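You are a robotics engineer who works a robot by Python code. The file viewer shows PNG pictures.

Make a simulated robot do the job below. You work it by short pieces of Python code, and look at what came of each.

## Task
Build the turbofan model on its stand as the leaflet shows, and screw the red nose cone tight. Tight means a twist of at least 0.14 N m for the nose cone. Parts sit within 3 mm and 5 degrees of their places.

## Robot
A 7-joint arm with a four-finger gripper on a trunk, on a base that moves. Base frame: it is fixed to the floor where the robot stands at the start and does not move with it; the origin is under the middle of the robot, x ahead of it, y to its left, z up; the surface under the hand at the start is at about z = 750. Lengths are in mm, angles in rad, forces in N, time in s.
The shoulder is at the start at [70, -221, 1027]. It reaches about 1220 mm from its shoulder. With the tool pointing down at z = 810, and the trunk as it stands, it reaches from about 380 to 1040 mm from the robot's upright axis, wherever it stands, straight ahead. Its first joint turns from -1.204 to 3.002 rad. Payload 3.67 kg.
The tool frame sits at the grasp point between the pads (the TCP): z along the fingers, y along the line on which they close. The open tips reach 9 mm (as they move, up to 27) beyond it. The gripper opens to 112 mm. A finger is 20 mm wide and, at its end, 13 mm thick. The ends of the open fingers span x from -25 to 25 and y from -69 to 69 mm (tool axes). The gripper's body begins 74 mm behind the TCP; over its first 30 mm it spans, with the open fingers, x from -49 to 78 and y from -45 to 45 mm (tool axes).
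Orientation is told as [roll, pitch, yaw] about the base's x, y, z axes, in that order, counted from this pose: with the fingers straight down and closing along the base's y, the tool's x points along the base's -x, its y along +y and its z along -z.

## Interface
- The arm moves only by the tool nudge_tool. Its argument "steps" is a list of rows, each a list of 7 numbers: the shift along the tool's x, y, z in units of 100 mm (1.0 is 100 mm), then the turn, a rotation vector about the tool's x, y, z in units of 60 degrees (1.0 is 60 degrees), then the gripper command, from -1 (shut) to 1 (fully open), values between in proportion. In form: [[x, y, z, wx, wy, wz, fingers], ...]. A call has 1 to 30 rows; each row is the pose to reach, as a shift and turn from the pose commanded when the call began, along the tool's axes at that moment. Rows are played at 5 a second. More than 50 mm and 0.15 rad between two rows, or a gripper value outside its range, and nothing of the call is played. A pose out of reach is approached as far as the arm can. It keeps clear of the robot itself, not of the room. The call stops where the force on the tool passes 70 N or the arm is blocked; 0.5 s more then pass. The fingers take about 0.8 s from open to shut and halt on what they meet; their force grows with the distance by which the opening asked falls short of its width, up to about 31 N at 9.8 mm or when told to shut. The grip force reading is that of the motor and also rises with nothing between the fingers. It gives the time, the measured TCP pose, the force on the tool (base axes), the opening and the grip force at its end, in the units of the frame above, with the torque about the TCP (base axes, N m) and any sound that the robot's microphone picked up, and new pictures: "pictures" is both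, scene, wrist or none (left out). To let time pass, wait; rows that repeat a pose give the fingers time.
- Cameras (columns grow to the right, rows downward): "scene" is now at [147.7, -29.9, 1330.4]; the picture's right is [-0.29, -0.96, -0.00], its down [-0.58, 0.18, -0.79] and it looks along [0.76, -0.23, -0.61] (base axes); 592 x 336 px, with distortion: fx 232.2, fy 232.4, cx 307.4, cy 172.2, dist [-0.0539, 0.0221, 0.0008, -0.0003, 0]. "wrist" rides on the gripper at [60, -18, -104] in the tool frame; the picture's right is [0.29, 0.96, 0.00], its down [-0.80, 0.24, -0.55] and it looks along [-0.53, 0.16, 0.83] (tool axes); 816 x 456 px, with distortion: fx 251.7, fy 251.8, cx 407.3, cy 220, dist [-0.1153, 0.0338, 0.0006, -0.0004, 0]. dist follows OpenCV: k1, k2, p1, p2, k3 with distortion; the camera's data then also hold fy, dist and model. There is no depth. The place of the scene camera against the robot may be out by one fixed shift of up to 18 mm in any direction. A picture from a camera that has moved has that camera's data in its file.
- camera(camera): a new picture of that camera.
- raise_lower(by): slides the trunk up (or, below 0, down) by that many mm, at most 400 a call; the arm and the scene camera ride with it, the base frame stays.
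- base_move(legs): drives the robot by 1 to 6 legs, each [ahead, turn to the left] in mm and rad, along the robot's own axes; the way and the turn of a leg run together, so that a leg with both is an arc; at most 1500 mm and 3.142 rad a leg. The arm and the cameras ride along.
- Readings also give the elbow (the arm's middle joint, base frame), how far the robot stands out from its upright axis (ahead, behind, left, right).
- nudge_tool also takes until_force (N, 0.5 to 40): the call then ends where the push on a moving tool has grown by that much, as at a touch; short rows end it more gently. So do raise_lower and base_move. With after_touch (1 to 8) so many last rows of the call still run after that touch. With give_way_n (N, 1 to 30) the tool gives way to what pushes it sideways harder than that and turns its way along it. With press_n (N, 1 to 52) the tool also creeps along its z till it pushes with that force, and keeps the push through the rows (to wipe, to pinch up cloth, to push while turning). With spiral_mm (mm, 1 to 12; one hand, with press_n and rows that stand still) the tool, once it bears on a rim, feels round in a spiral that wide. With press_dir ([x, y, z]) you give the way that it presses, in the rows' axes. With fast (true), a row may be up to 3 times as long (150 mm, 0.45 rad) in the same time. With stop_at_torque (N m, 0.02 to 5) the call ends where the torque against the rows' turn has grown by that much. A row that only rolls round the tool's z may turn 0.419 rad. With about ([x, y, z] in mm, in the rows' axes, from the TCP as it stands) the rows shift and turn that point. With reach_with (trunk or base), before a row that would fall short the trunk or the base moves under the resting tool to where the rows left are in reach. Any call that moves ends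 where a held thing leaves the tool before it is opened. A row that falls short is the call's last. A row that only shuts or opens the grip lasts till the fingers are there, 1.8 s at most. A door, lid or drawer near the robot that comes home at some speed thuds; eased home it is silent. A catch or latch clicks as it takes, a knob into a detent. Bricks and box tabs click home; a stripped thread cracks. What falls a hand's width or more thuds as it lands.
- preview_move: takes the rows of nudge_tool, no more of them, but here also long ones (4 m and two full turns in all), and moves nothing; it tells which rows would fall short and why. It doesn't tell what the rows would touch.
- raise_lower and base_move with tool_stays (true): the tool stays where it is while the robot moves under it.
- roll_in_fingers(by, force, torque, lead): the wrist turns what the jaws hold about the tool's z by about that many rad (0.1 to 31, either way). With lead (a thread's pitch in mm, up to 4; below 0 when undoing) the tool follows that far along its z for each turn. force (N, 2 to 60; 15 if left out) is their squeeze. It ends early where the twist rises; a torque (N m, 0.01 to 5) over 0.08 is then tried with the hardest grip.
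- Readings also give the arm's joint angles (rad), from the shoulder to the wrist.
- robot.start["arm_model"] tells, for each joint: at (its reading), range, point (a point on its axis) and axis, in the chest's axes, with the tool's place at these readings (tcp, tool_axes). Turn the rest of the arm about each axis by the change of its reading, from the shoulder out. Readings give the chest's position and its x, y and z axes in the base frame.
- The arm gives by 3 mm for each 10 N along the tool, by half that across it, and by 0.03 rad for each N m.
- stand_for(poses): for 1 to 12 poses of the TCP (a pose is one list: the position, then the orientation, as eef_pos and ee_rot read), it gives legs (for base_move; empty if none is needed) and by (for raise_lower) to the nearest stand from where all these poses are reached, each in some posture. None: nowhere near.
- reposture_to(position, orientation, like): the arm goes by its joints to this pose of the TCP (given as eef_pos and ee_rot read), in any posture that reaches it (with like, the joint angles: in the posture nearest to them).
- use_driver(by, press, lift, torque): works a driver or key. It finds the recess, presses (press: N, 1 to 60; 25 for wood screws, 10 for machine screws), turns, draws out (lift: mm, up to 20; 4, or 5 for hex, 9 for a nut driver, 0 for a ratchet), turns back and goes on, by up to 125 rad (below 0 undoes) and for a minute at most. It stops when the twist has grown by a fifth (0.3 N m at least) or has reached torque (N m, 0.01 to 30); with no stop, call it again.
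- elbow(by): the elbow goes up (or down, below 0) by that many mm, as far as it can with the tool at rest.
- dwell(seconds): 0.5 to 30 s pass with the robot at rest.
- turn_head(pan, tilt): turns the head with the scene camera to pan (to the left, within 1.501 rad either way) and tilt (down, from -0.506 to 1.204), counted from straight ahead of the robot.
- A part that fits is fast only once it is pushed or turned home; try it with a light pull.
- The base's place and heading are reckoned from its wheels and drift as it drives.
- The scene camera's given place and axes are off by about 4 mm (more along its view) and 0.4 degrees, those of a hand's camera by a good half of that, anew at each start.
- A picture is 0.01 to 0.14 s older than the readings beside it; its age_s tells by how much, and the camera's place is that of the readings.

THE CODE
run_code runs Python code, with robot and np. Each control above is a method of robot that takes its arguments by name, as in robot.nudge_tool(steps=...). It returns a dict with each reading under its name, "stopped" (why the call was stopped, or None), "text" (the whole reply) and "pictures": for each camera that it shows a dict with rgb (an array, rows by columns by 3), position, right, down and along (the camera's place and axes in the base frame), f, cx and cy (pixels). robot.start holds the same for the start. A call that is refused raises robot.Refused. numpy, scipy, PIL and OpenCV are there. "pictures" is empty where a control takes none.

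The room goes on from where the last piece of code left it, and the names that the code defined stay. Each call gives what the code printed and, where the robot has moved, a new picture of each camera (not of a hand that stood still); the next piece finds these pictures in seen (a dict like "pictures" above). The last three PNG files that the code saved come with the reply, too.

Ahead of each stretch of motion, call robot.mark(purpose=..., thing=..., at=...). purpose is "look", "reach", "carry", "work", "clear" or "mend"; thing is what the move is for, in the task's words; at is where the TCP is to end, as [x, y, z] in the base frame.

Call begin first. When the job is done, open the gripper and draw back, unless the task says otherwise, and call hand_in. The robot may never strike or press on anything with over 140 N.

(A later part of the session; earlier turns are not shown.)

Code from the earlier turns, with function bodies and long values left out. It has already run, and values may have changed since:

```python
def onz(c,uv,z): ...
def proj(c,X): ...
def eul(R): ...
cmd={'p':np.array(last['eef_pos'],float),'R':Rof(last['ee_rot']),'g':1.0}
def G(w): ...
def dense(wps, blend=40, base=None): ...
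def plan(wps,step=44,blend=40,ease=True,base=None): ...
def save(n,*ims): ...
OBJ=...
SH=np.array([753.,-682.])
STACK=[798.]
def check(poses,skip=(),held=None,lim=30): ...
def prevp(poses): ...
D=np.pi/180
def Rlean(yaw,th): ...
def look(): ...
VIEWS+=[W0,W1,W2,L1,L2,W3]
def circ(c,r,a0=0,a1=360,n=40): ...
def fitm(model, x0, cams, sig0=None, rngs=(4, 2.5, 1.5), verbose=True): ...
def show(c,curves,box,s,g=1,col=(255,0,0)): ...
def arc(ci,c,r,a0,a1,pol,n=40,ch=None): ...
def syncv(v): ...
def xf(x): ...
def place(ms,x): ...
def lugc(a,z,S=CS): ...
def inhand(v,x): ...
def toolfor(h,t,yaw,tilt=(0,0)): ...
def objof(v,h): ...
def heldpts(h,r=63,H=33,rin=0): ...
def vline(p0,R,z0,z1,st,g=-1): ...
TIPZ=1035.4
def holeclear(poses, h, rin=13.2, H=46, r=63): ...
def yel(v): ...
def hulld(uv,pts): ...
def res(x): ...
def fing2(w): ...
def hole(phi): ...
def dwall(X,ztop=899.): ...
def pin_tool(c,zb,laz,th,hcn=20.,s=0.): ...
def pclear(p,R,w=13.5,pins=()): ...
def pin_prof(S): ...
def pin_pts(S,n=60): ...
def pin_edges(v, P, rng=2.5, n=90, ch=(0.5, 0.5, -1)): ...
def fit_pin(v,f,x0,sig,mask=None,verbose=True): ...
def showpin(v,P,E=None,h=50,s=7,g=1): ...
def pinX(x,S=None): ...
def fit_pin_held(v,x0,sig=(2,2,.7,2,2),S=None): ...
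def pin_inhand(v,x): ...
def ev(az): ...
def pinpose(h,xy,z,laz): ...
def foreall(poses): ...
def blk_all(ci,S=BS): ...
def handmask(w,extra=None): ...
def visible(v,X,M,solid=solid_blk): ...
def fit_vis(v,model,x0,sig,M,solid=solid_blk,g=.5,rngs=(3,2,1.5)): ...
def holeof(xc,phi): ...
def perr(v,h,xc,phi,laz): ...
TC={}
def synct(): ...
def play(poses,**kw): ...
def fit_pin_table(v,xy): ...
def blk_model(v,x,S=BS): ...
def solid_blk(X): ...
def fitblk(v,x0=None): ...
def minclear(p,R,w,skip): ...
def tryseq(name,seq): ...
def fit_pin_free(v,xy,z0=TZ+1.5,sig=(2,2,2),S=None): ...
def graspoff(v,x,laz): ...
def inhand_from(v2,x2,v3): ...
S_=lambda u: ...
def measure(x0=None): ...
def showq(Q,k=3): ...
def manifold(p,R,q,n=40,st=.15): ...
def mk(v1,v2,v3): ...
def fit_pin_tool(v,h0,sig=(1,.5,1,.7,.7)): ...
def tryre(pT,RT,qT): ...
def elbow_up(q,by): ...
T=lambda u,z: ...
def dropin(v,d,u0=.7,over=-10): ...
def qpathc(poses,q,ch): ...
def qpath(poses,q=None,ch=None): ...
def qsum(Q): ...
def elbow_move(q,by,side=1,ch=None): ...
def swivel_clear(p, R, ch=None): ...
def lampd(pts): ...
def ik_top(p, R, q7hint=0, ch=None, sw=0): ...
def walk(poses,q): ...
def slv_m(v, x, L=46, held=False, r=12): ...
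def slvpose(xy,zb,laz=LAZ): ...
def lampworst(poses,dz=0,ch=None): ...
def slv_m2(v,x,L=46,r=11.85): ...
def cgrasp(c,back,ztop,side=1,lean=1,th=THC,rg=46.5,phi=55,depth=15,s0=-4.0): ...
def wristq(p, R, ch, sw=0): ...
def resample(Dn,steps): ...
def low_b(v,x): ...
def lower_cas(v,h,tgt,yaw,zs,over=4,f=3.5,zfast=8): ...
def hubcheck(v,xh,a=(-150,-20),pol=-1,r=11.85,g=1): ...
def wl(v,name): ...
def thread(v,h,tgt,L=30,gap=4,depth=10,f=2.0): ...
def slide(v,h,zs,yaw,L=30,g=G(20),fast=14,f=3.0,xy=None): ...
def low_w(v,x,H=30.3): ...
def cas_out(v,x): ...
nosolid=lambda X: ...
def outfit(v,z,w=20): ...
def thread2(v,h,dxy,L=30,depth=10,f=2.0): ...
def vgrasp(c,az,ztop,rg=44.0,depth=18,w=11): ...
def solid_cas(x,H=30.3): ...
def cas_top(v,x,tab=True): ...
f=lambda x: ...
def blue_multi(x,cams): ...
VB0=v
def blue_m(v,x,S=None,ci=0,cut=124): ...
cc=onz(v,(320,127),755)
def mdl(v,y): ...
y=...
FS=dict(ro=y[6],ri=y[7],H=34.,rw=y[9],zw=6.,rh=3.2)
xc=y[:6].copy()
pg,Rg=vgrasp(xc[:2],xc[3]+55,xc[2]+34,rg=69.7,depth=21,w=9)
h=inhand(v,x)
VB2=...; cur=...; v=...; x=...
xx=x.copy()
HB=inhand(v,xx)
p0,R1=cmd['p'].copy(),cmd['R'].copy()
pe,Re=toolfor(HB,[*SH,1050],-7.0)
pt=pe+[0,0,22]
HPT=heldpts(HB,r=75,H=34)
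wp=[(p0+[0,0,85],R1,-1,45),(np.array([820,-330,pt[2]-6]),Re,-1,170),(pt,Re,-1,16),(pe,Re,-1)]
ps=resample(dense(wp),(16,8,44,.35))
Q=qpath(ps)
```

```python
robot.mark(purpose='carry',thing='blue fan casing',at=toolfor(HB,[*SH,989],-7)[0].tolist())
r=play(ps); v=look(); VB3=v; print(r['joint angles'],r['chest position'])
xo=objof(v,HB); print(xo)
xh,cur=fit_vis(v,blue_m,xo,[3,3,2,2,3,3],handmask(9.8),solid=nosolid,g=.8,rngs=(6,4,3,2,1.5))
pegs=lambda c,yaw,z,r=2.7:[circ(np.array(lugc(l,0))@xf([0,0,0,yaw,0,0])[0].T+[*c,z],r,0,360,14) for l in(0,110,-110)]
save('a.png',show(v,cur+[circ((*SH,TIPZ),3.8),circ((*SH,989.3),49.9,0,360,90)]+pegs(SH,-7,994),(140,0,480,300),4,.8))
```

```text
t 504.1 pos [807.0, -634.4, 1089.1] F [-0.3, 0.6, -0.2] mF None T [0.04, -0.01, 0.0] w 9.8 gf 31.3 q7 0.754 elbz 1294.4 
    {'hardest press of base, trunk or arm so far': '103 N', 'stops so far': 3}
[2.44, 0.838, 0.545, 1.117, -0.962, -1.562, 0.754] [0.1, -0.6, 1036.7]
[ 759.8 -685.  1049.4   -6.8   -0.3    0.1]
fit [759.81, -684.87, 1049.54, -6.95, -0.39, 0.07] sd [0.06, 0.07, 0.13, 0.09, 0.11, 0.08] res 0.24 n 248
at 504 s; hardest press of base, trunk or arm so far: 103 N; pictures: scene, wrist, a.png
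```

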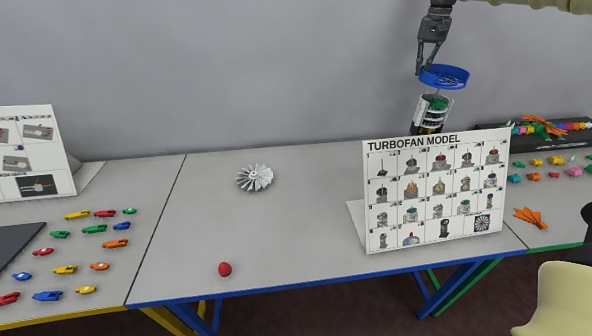

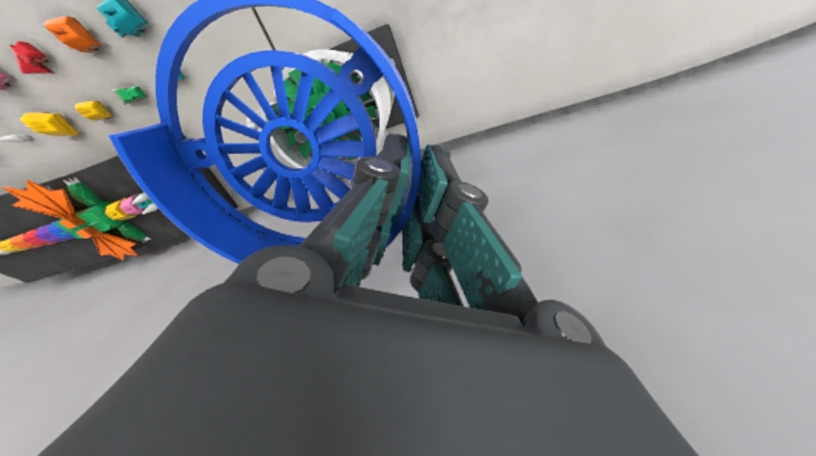

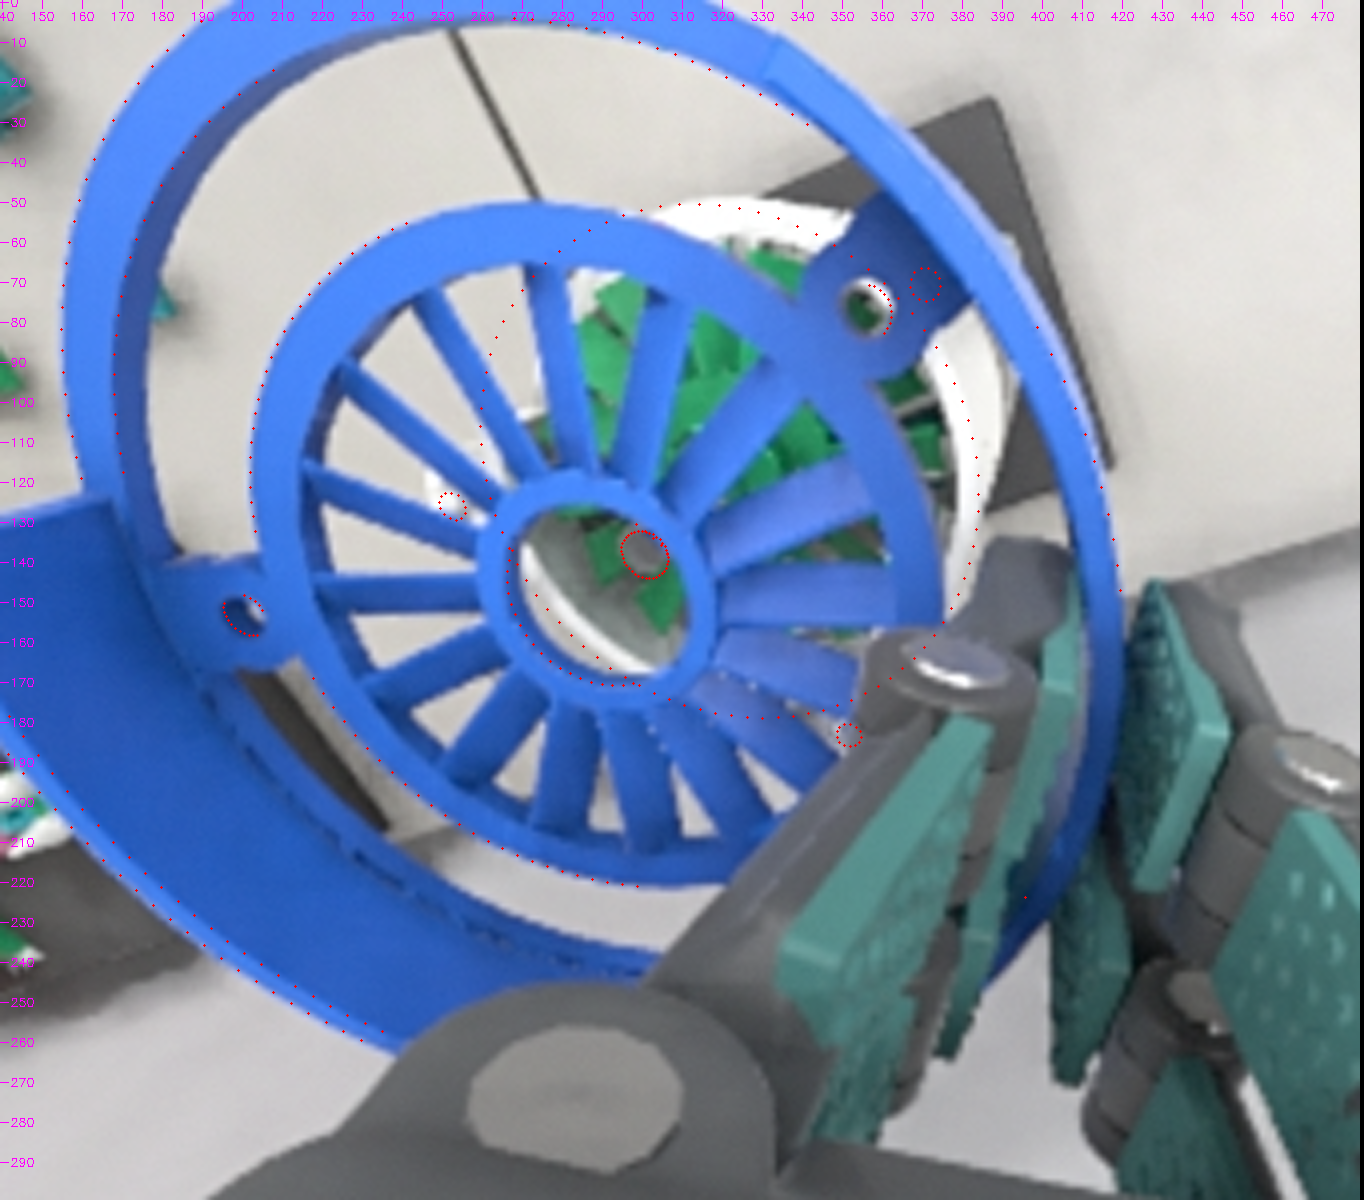

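```python
synct(); pe2,Re=toolfor(HB,[758.4,-684.3,999.5],-7.0)
r=play(resample(dense([(pe2,Re,-1)]),(12,5,18,.4))); v=look(); VB4=v
xo=objof(v,HB); print(xo)
xh,cur=fit_vis(v,blue_m,xo,[2,2,1,1,1,1],handmask(9.8),solid=nosolid,g=.8,rngs=(3,2,1.5))
save('a.png',show(v,[circ((*SH,TIPZ),3.8),circ((*SH,989),4.2),circ((*SH,989.3),49.9,0,360,90)]+pegs(SH,-7,994)+pegs(SH,-7,989.3,7.9),(170,30,410,230),6,1))
```

```text
t 505.5 pos [806.2, -634.5, 1037.3] F [-1.0, 1.0, -1.5] mF None T [0.04, -0.04, -0.03] w 9.8 gf 30.9 q7 0.782 elbz 1276.6 
    {'hardest press of base, trunk or arm so far': '103 N', 'stops so far': 3}
[ 758.8 -685.5  998.4   -6.8   -0.3    0. ]
fit [758.82, -685.4, 998.49, -6.8, -0.25, -0.07] sd [0.06, 0.07, 0.13, 0.09, 0.12, 0.08] res 0.25 n 232
at 505 s; hardest press of base, trunk or arm so far: 103 N; pictures: scene, wrist, a.png
```

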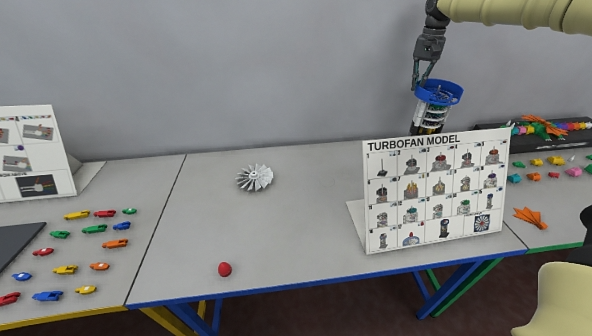

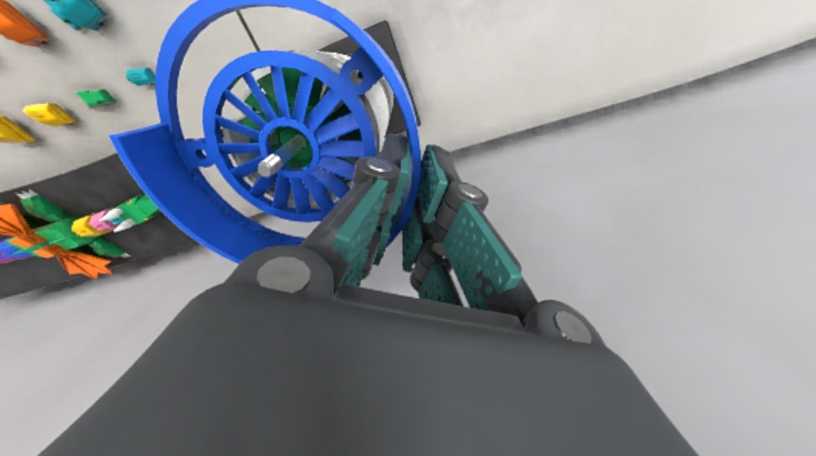

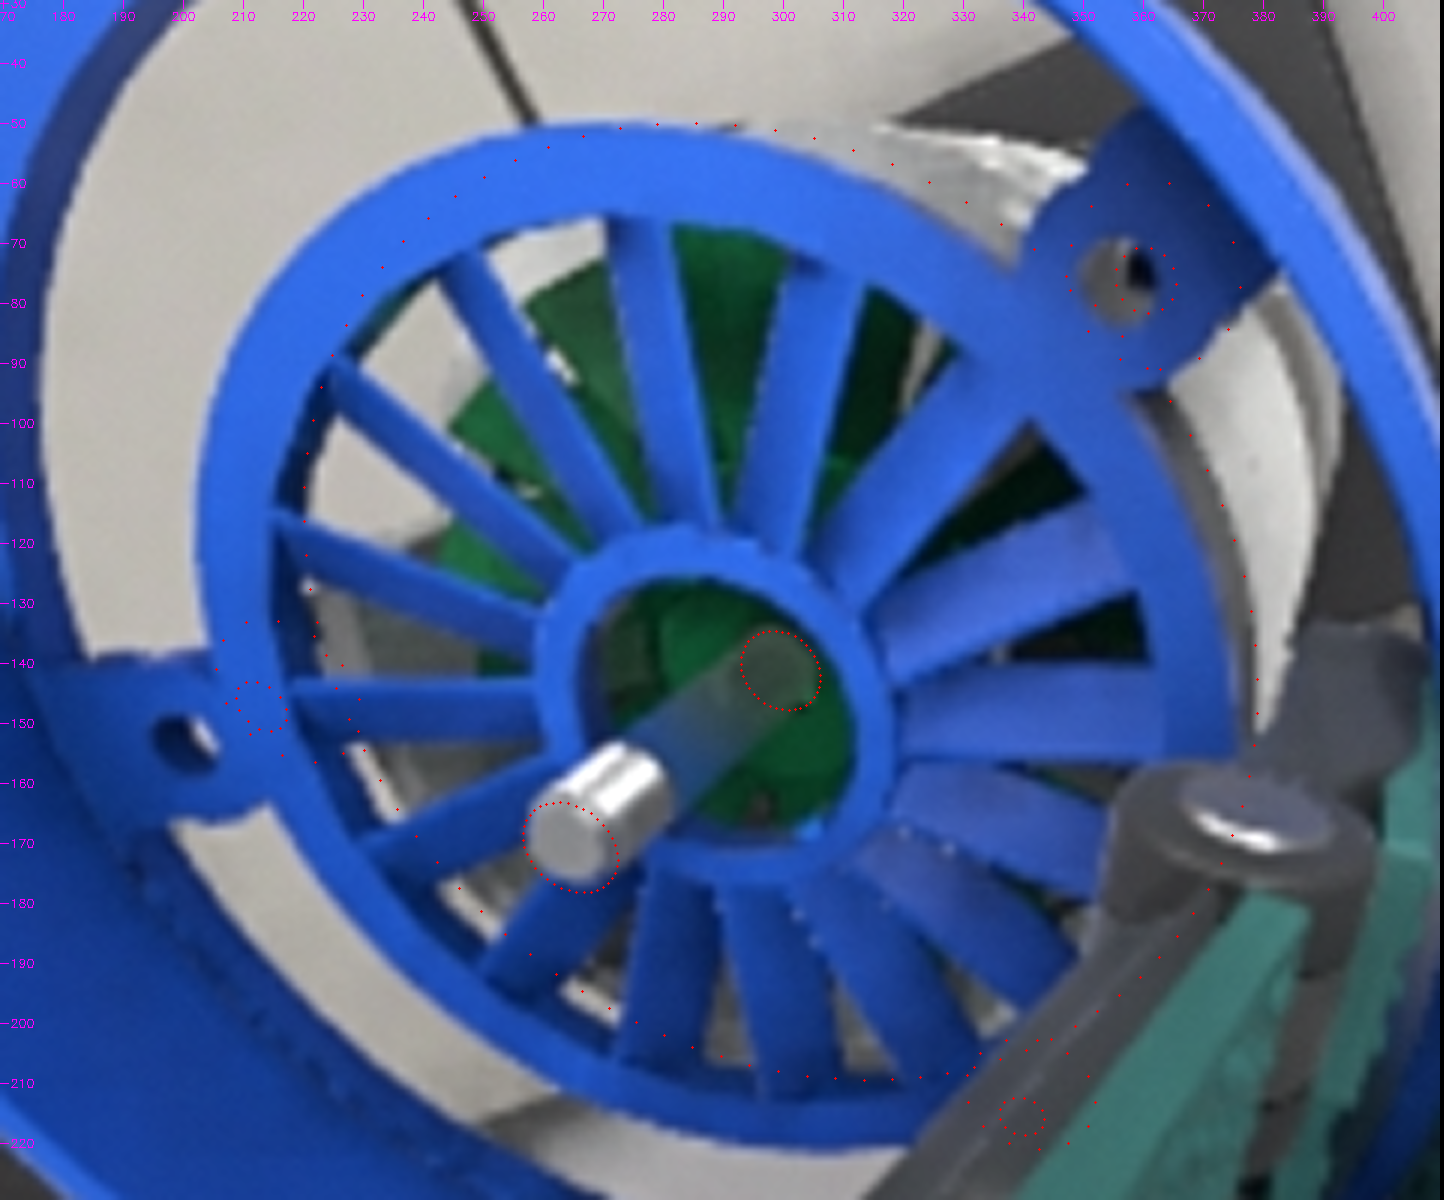

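```python
print(onz(v,(264,168.6),TIPZ),onz(v,(298.5,140.3),989))
def lw(x): return place([arc(0,(0,0,30.3),49.9,58,92,1,20),arc(0,(0,0,30.3),49.9,-93,-86,1,4),arc(0,(0,0,30.3),49.9,-75,-69,1,4),arc(0,(0,0,30.3),49.9,-56,-50,1,4),arc(0,(0,0,30.3),45.8,-116,-110,1,4),arc(0,(0,0,30.3),45.8,-100,-94,1,4)],[*x,959,-7,0,0])
xl=fitm(lw,[758.3,-684.3],[v],[2,2],rngs=(3,2,1.5))
save('a.png',show(v,[m[1] for m in lw(xl)],(200,50,400,220),5,.8),show(v,pegs(xl,-7,994)+pegs(xl,-7,989.3),(340,60,372,92),20,.5))
```

```text
[ 758.1 -684.2 1035.4] [ 758.2 -685.   989. ]
fit [757.97, -684.06] sd [0.24, 0.09] med res 0.26 n [19, 2, 2, 2, 4, 4]
at 505 s; hardest press of base, trunk or arm so far: 103 N; pictures: a.png
```

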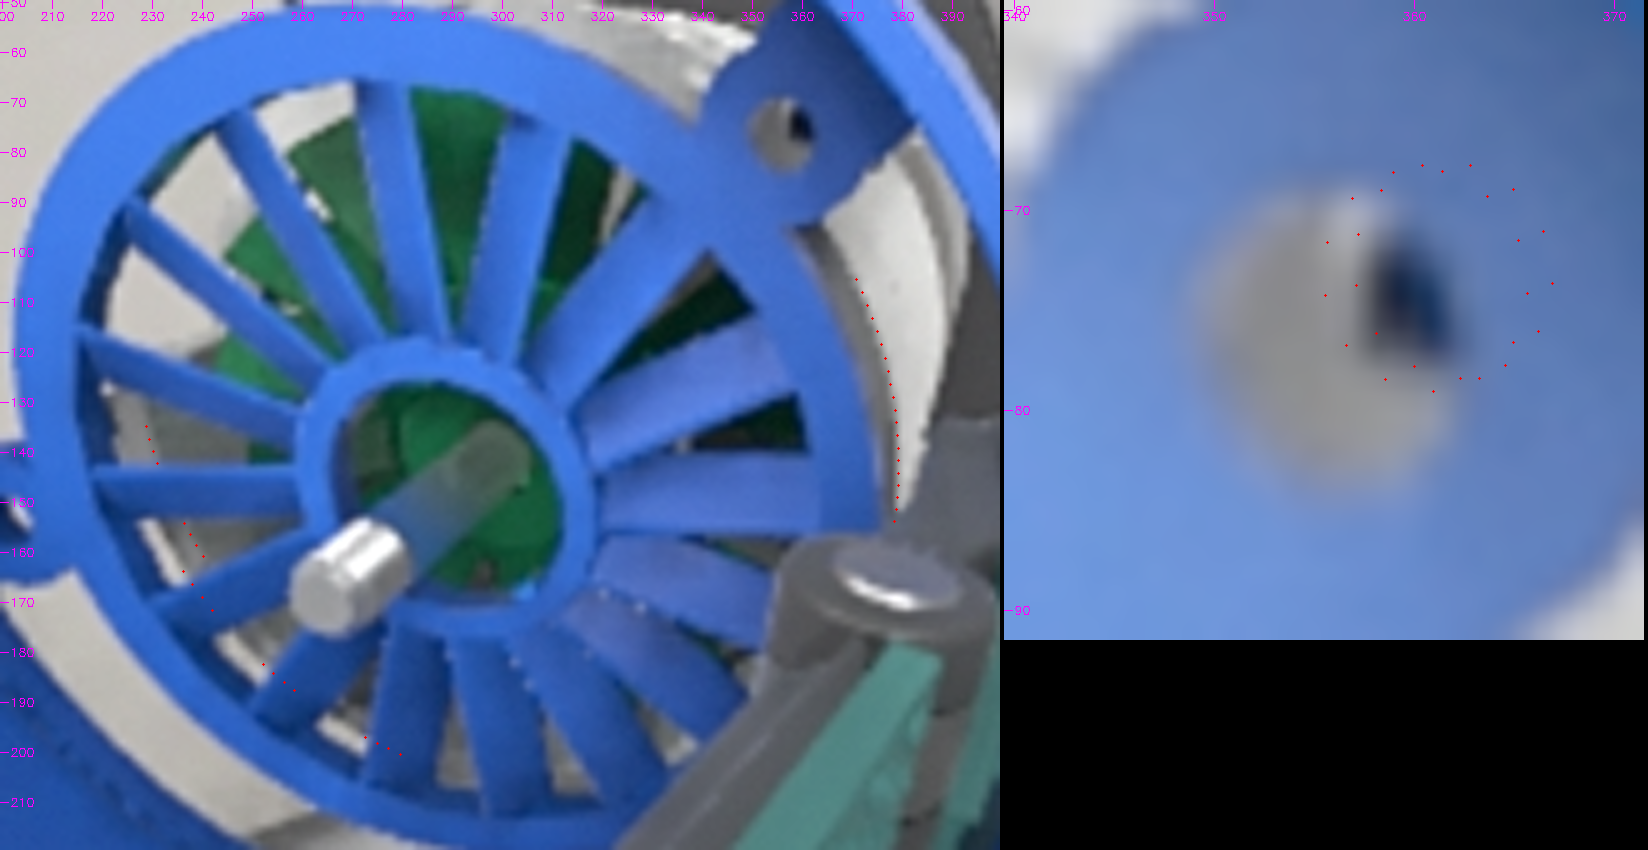

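```python
syncv(v); p1=cmd['p']+[-.7,1.1,-1]; R1=cmd['R'].copy()
robot.mark(purpose='carry',thing='blue fan casing',at=toolfor(HB,[*SH,989],-7)[0].tolist())
r=play([(p1,R1,-1)]+vline(p1,R1,997.5,985,1.6),until_force=3.5); v=look(); xo=objof(v,HB); print(xo)
xh,cur=fit_vis(v,blue_m,xo,[2,2,2,2,3,3],handmask(9.8),solid=nosolid,g=.8,rngs=(4,3,2,1.5))
save('a.png',show(v,[circ((*xh[:2],TIPZ),3.8),circ((*xh[:2],xh[2]),11.9)],(170,30,410,230),6,.8))
```

```text
t 507.8 pos [803.4, -632.5, 1028.3] F [1.0, -0.1, -0.9] mF None T [0.03, -0.05, 0.0] w 9.8 gf 30.3 q7 0.789 elbz 1272.4 STOP stopped in row 9: the force on the tool changed by as much as was asked; the commanded pose now lies on the ro
    {'hardest press of base, trunk or arm so far': '103 N', 'stops so far': 3}
[ 756.3 -683.6  988.9   -6.8   -0.3    0. ]
fit [756.31, -683.81, 988.73, -5.87, -0.42, 0.05] sd [0.06, 0.08, 0.13, 0.09, 0.12, 0.09] res 0.25 n 243
at 508 s; hardest press of base, trunk or arm so far: 103 N; pictures: scene, wrist, a.png
```

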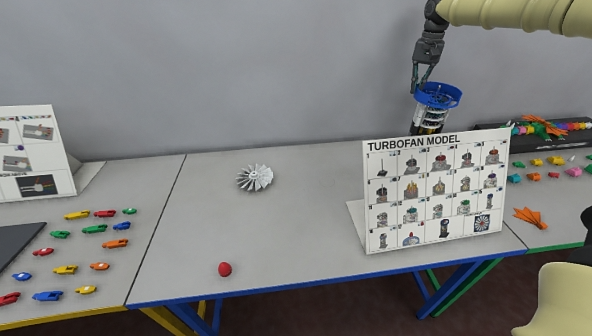

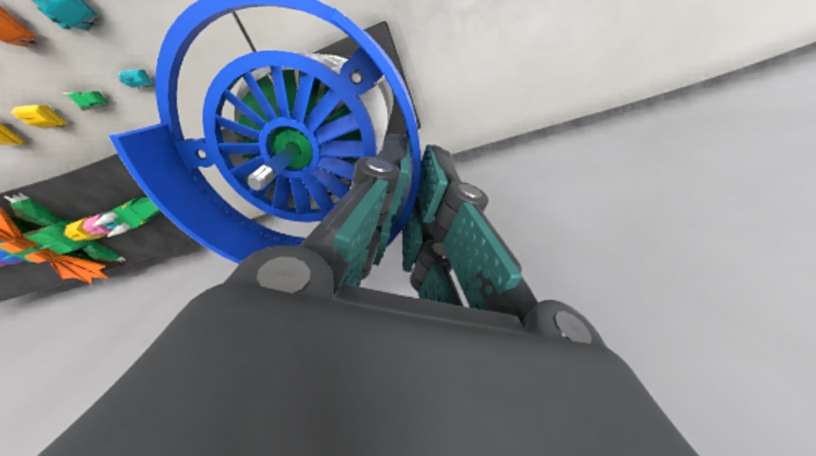

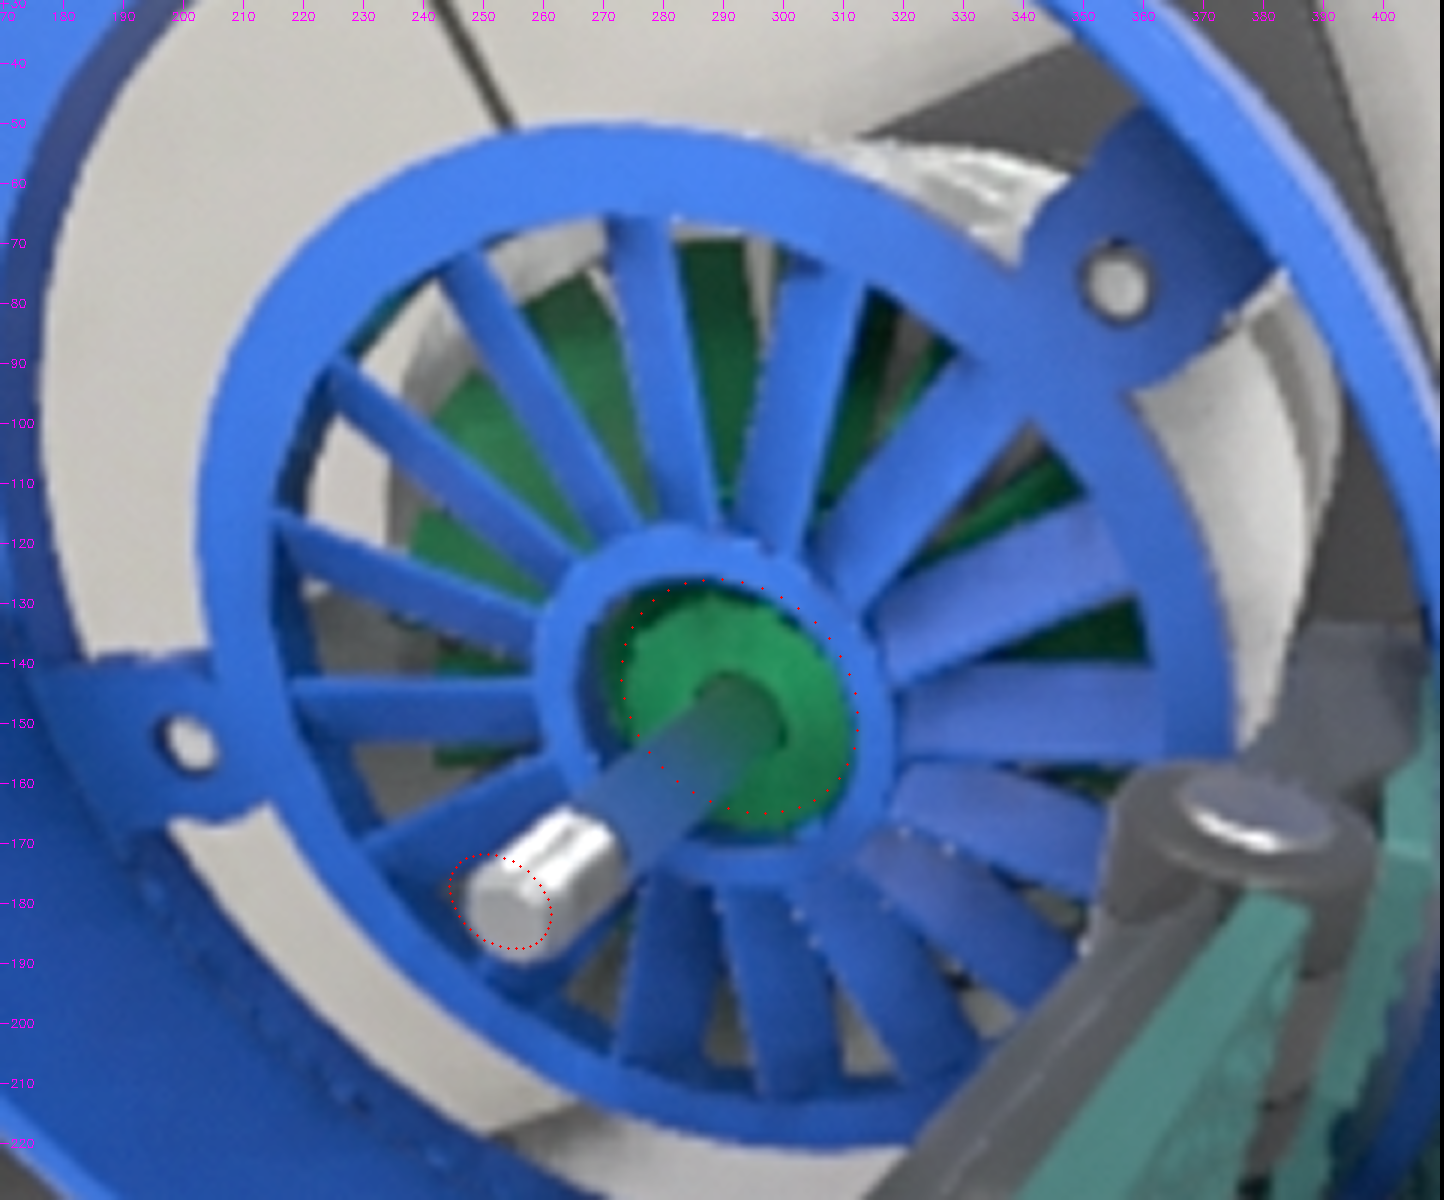

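```python
def hubfit(v,xh):
    return fitm(lambda x:[arc(0,(*x,xh[2]),11.85,100,280,-1,30,(0,1,0)),arc(0,(*x,xh[2]),4.2,20,170,1,14,(0,1,0))],xh[:2],[v],[3,3],rngs=(4,3,2,1.5))
xl=hubfit(v,xh); xt_=onz(v,(254.5,182.2),TIPZ); print(xl-xh[:2],xt_[:2]-xh[:2])
dxy=(xl+xt_[:2])/2-xh[:2]
syncv(v); p1=cmd['p']+np.r_[dxy*.9,-.4]
robot.mark(purpose='work',thing='blue fan casing',at=p1.tolist())
r=play([(cmd['p']*.5+p1*.5,cmd['R'].copy(),-1),(p1,cmd['R'].copy(),-1)]); v=look(); xo=objof(v,HB); print(xo)
xh,cur=fit_vis(v,blue_m,xo,[2,2,2,2,3,3],handmask(9.8),solid=nosolid,g=.8,rngs=(4,3,2,1.5))
xl=hubfit(v,xh); print(xl-xh[:2])
save('a.png',show(v,[circ((*xh[:2],TIPZ),3.8),circ((*xh[:2],xh[2]),11.9)],(170,50,390,210),6,.8))
```

```text
fit [758.02, -684.81] sd [0.07, 0.1] med res 0.27 n [26, 13]
[ 1.7 -1. ] [ 1.2 -0.2]
t 508.4 pos [805.5, -631.1, 1027.9] F [-0.2, 0.3, 2.4] mF None T [0.02, 0.09, 0.02] w 9.8 gf 30.8 q7 0.785 elbz 1275.3 
    {'hardest press of base, trunk or arm so far': '103 N', 'stops so far': 3}
[ 758.6 -682.6  988.8   -6.9   -0.2    0.2]
fit [758.58, -682.76, 988.52, -5.76, -0.41, 0.08] sd [0.08, 0.08, 0.15, 0.14, 0.13, 0.1] res 0.27 n 239
fit [759.25, -684.39] sd [0.08, 0.13] med res 0.55 n [26, 12]
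[ 0.7 -1.6]
at 508 s; hardest press of base, trunk or arm so far: 103 N; pictures: scene, wrist, a.png
```

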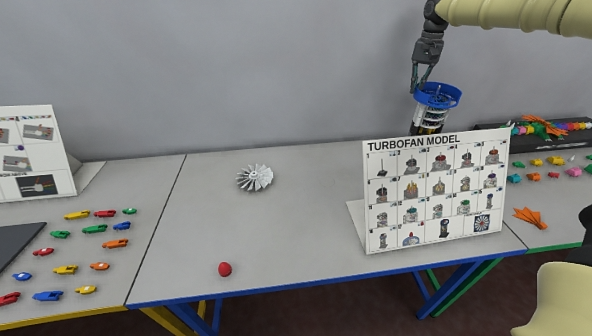

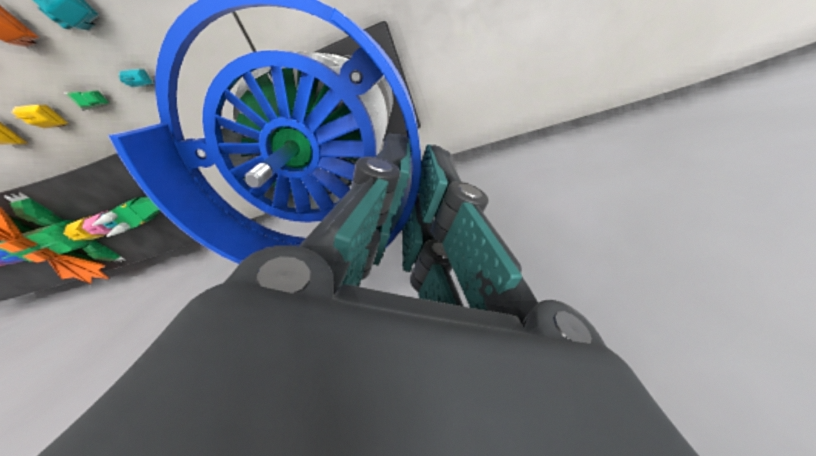

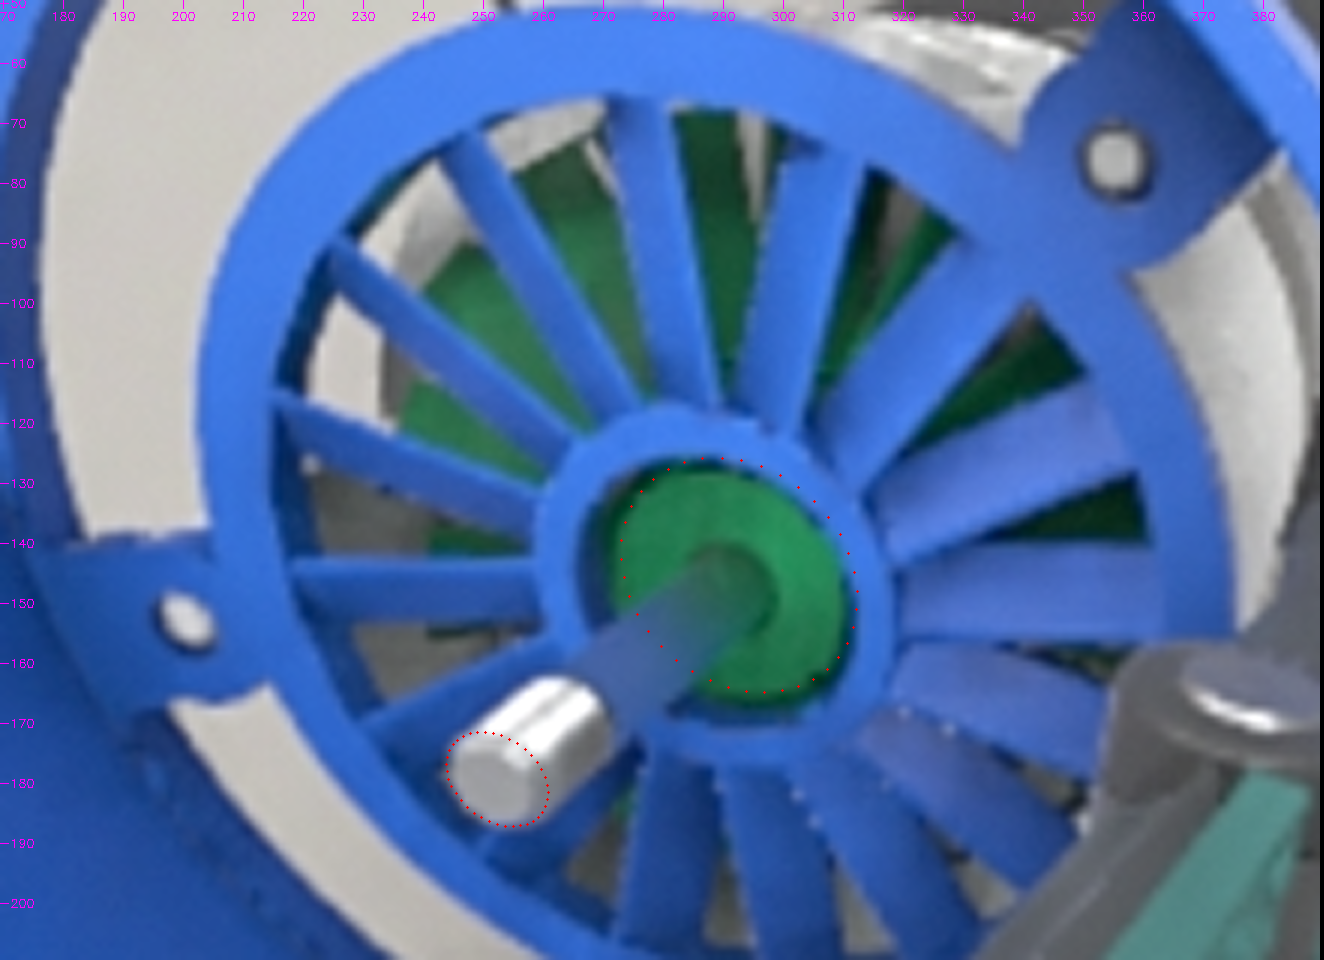

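```python
FAN=np.array([790.2,-33.1]); VBS=v
def fan_c(c,z,hh=11.4,rd=20): return [circ((*c,z),12),circ((*c,z),4.35,0,360,16),circ((*c,z-hh),rd),circ((*c,z-hh),12)]
save('a.png',show(VB0,fan_c(FAN,782.5),(75,170,250,300),7,2.5))
save('b.png',show(VB2,fan_c(FAN,782.5),(0,190,220,340),6,2.5))
print([(i,proj(w,[*FAN,782]).round()) for i,w in enumerate(VIEWS[-60:]) if np.linalg.norm(w['position'][:2]-FAN)<260])
```

```text
[(14, array([-340., -664.])), (15, array([-801., -757.])), (16, array([-625., -610.])), (37, array([461., 295.])), (38, array([475., 332.])), (39, array([473., 332.])), (45, array([4561., -296.])), (46, array([7117.,  201.])), (47, array([7177.,  203.]))]
at 508 s; hardest press of base, trunk or arm so far: 103 N; pictures: a.png, b.png
```

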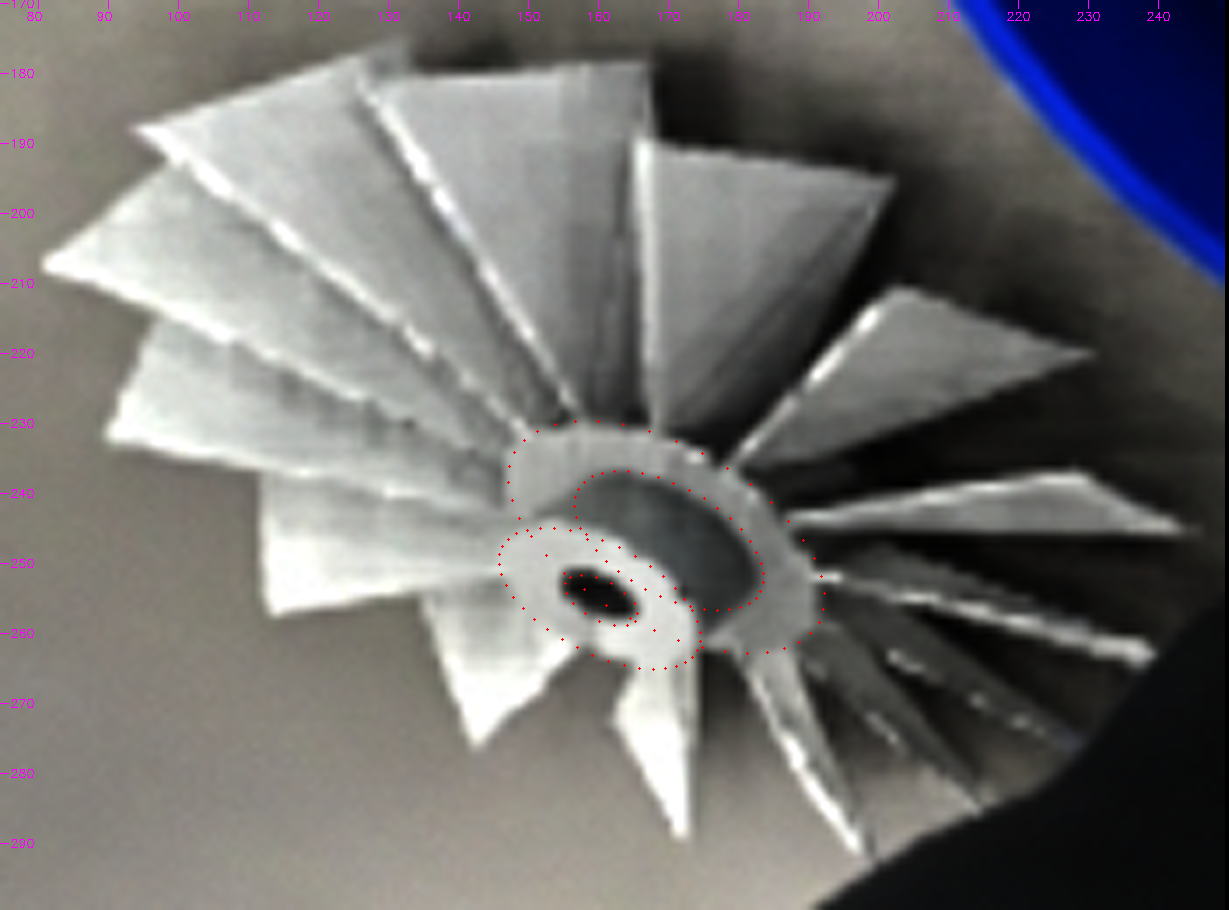

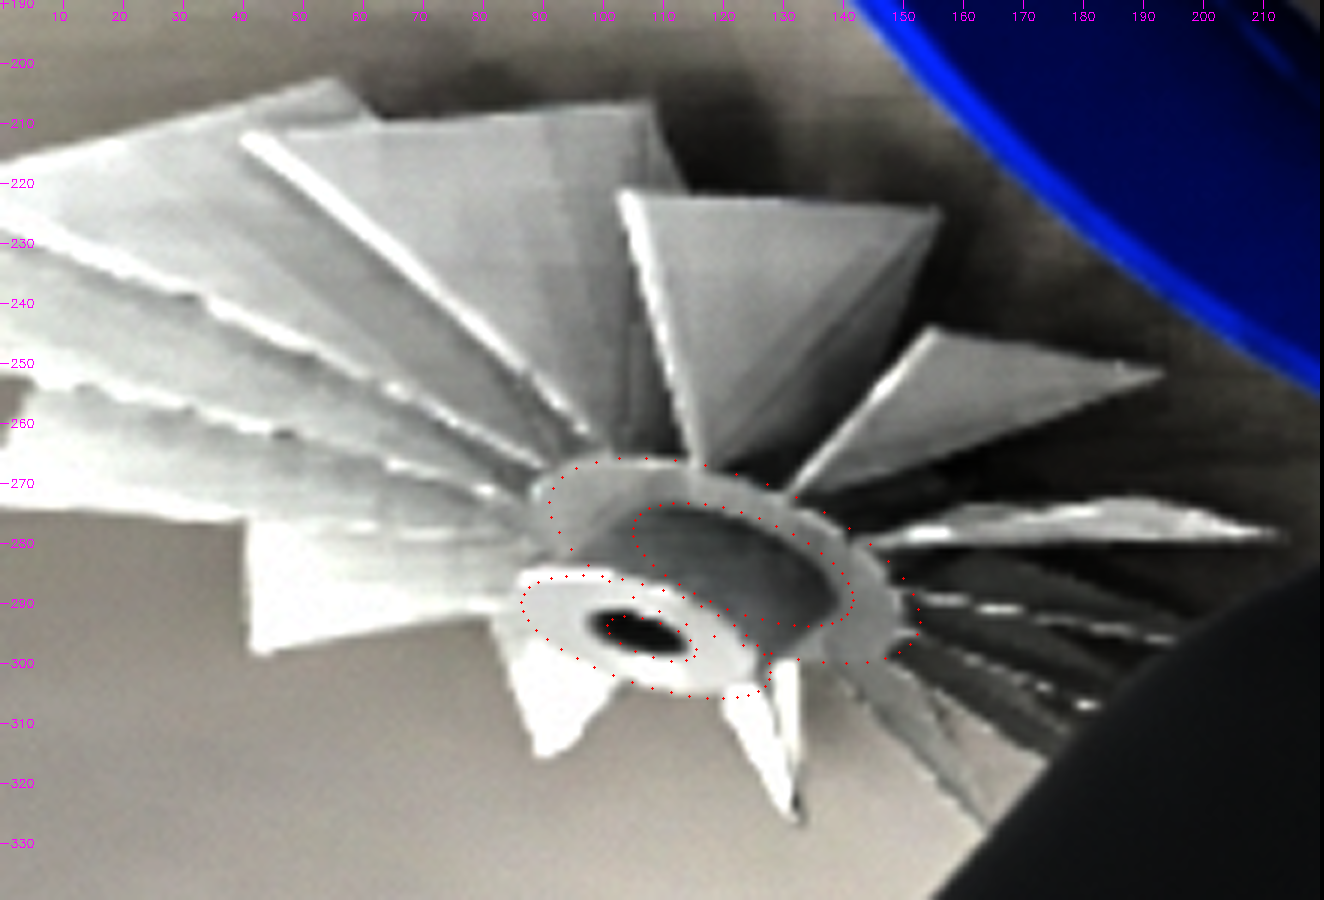

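```python
STACK[0]=1023
syncv(v); TC.update(p=cmd['p'].copy(),R=cmd['R'].copy())
p0,R1=cmd['p'].copy(),cmd['R'].copy(); base=dict(p=p0,R=R1,g=G(19))
YF=-45; Rg=Rlean(YF*D,0); pg=np.r_[FAN,782.5-9+27]
wps=[(p0+[0,0,40],R1,G(19),12),(p0+[-3,55,46],R1,G(22),30),(np.array([795,-260,1000.]),Rg,G(34),130),(pg+[0,0,85],Rg,G(40),45),(pg+[0,0,34],Rg,G(40))]
ps=[(p0,R1,G(19))]+resample(dense(wps,40,base),(12,10,44,.25)); prevp(ps+[(pg,Rg,0)]); print([(p-p0).round().tolist() for p,R,g in ps[:7]])
check(ps,skip=('stack',),lim=60); qsum(qpath(ps+[(pg,Rg,0)]))
robot.mark(purpose='clear',thing='blue fan casing',at=ps[4][0].tolist())
r=play(ps[:5]); v=look(); VC4=v
x0=np.array([758.5,-684,989,-6.5,0,0])
xs_,cur=fit_vis(v,blue_m,x0,[3,3,2,2,2,2],handmask(22),solid=nosolid,g=.8,rngs=(5,3,2,1.5))
save('b.png',show(v,cur+[circ((*xs_[:2],TIPZ),3.8)],(130,10,420,280),4,.9))
```

```text
every row is in reach
[[0.0, 0.0, 0.0], [0.0, 0.0, 14.0], [-0.0, 0.0, 31.0], [-1.0, 17.0, 42.0], [-2.0, 46.0, 44.0], [-4.0, 82.0, 40.0], [-5.0, 125.0, 30.0]]
clear: {'table': (59, 20.0), 'wall': (31, 0.0), 'shaft': (37, 0.0), 'fan': (29, 20.0)} wrist-shoulder 738 877 rows 21
end q [2.14, 0.24, 0.68, 1.61, -0.91, -0.94, 1.67] err 0.2 fore 150.0 lamp 230.0 @ 14 elbz max 1347.0 dq 0.08
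t 510.6 pos [805.2, -587.5, 1070.5] F [1.2, -0.3, 0.2] mF None T [-0.02, 0.0, -0.02] w 21.6 gf 0.0 q7 0.846 elbz 1298.5 
    {'hardest press of base, trunk or arm so far': '103 N', 'stops so far': 3}
fit [758.23, -684.15, 988.38, -5.35, -0.66, -0.23] sd [0.08, 0.16, 0.2, 0.15, 0.12, 0.12] res 0.25 n 245
at 511 s; hardest press of base, trunk or arm so far: 103 N; pictures: scene, wrist, b.png
```

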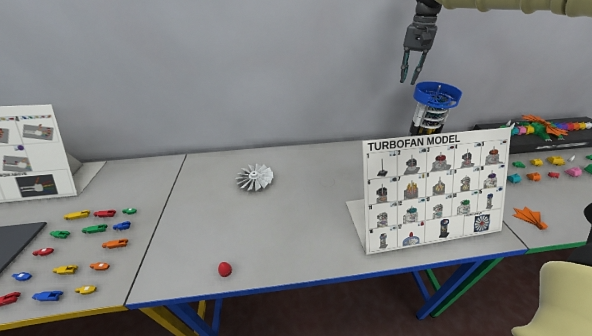

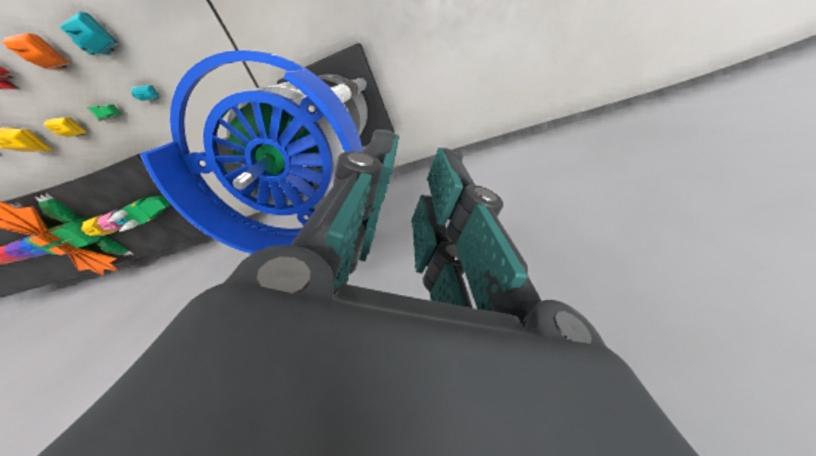

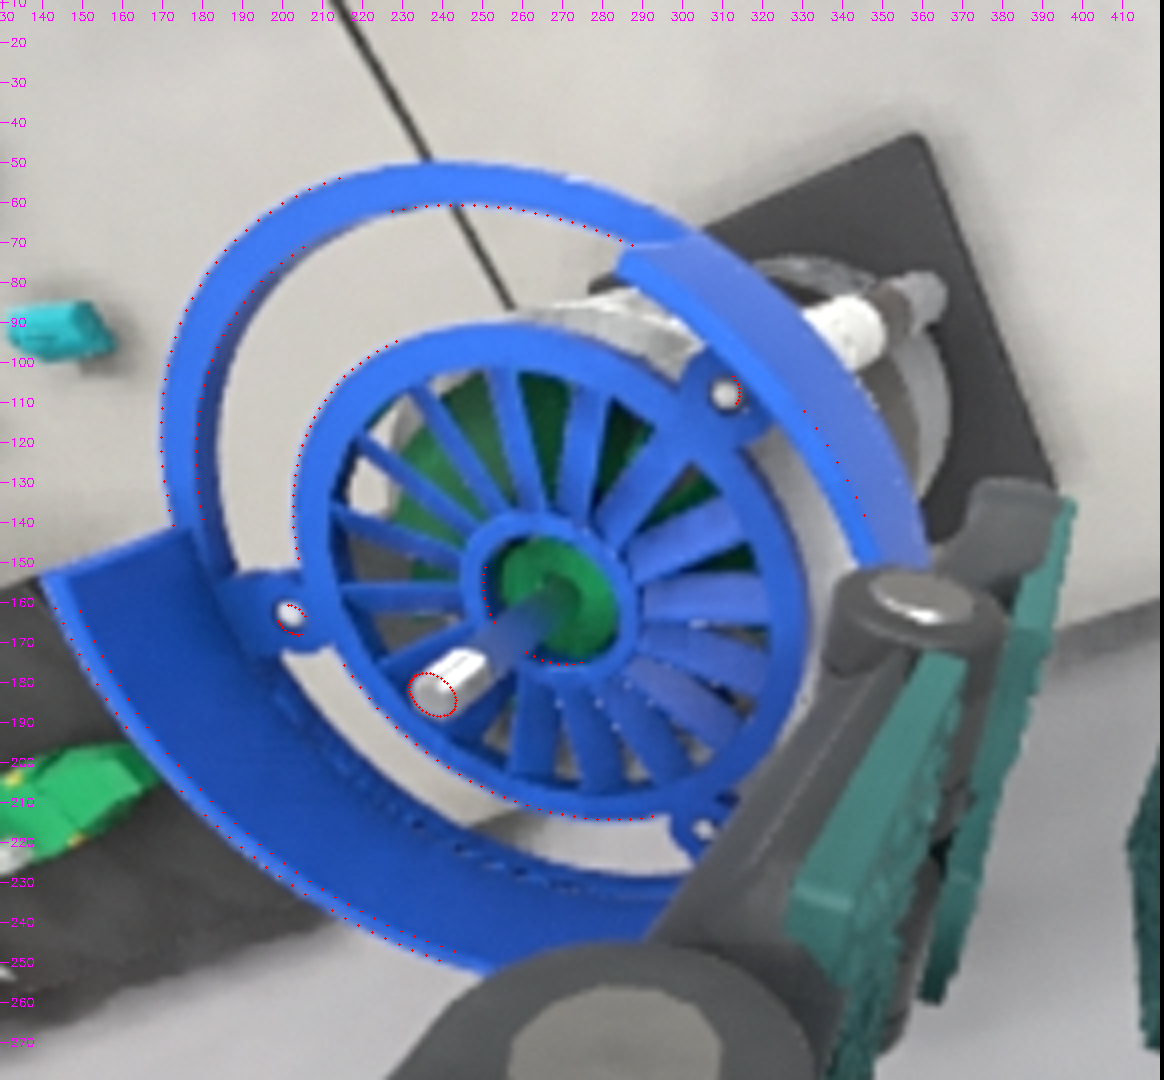

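```python
P=np.array([onz(v,u,993.5)[:2] for u in((305.5,216.7),(310.3,108),(202,163))]); A=np.array([lugc(l,0)[:2] for l in(0,110,-110)])
Pc,Ac=P-P.mean(0),A-A.mean(0); yw=np.arctan2((Ac[:,0]*Pc[:,1]-Ac[:,1]*Pc[:,0]).sum(),(Ac*Pc).sum())/D
cs=[onz(v,u,756)[:2] for u in((277,78.5),(361.5,42.5),(393.5,134))]
print('peg yaw',yw,'centre',P.mean(0)-xf([0,0,0,yw,0,0])[0][:2,:2]@A.mean(0),'plate edges',np.arctan2(*(cs[2]-cs[1])[::-1])/D,np.arctan2(*(cs[1]-cs[0])[::-1])/D-90)
robot.mark(purpose='reach',thing='white fan',at=pg.tolist())
r=play(ps[5:]); v=look(); VF0=v; print(r['joint angles'])
save('a.png',show(v,fan_c(FAN,782.5),(290,50,520,280),5,2.))
```

```text
peg yaw -6.531522888949451 centre [ 758.2 -685.1] plate edges -9.718278735769331 -9.563343844354193
t 515.3 pos [789.2, -36.9, 831.7] F [-0.7, 0.3, -0.1] mF None T [0.02, -0.01, 0.03] w 40.5 gf 0.0 q7 1.656 elbz 1305.5 
    {'hardest press of base, trunk or arm so far': '103 N', 'stops so far': 3}
[2.18, 0.258, 0.698, 1.621, -0.887, -0.974, 1.656]
at 515 s; hardest press of base, trunk or arm so far: 103 N; pictures: scene, wrist, a.png
```

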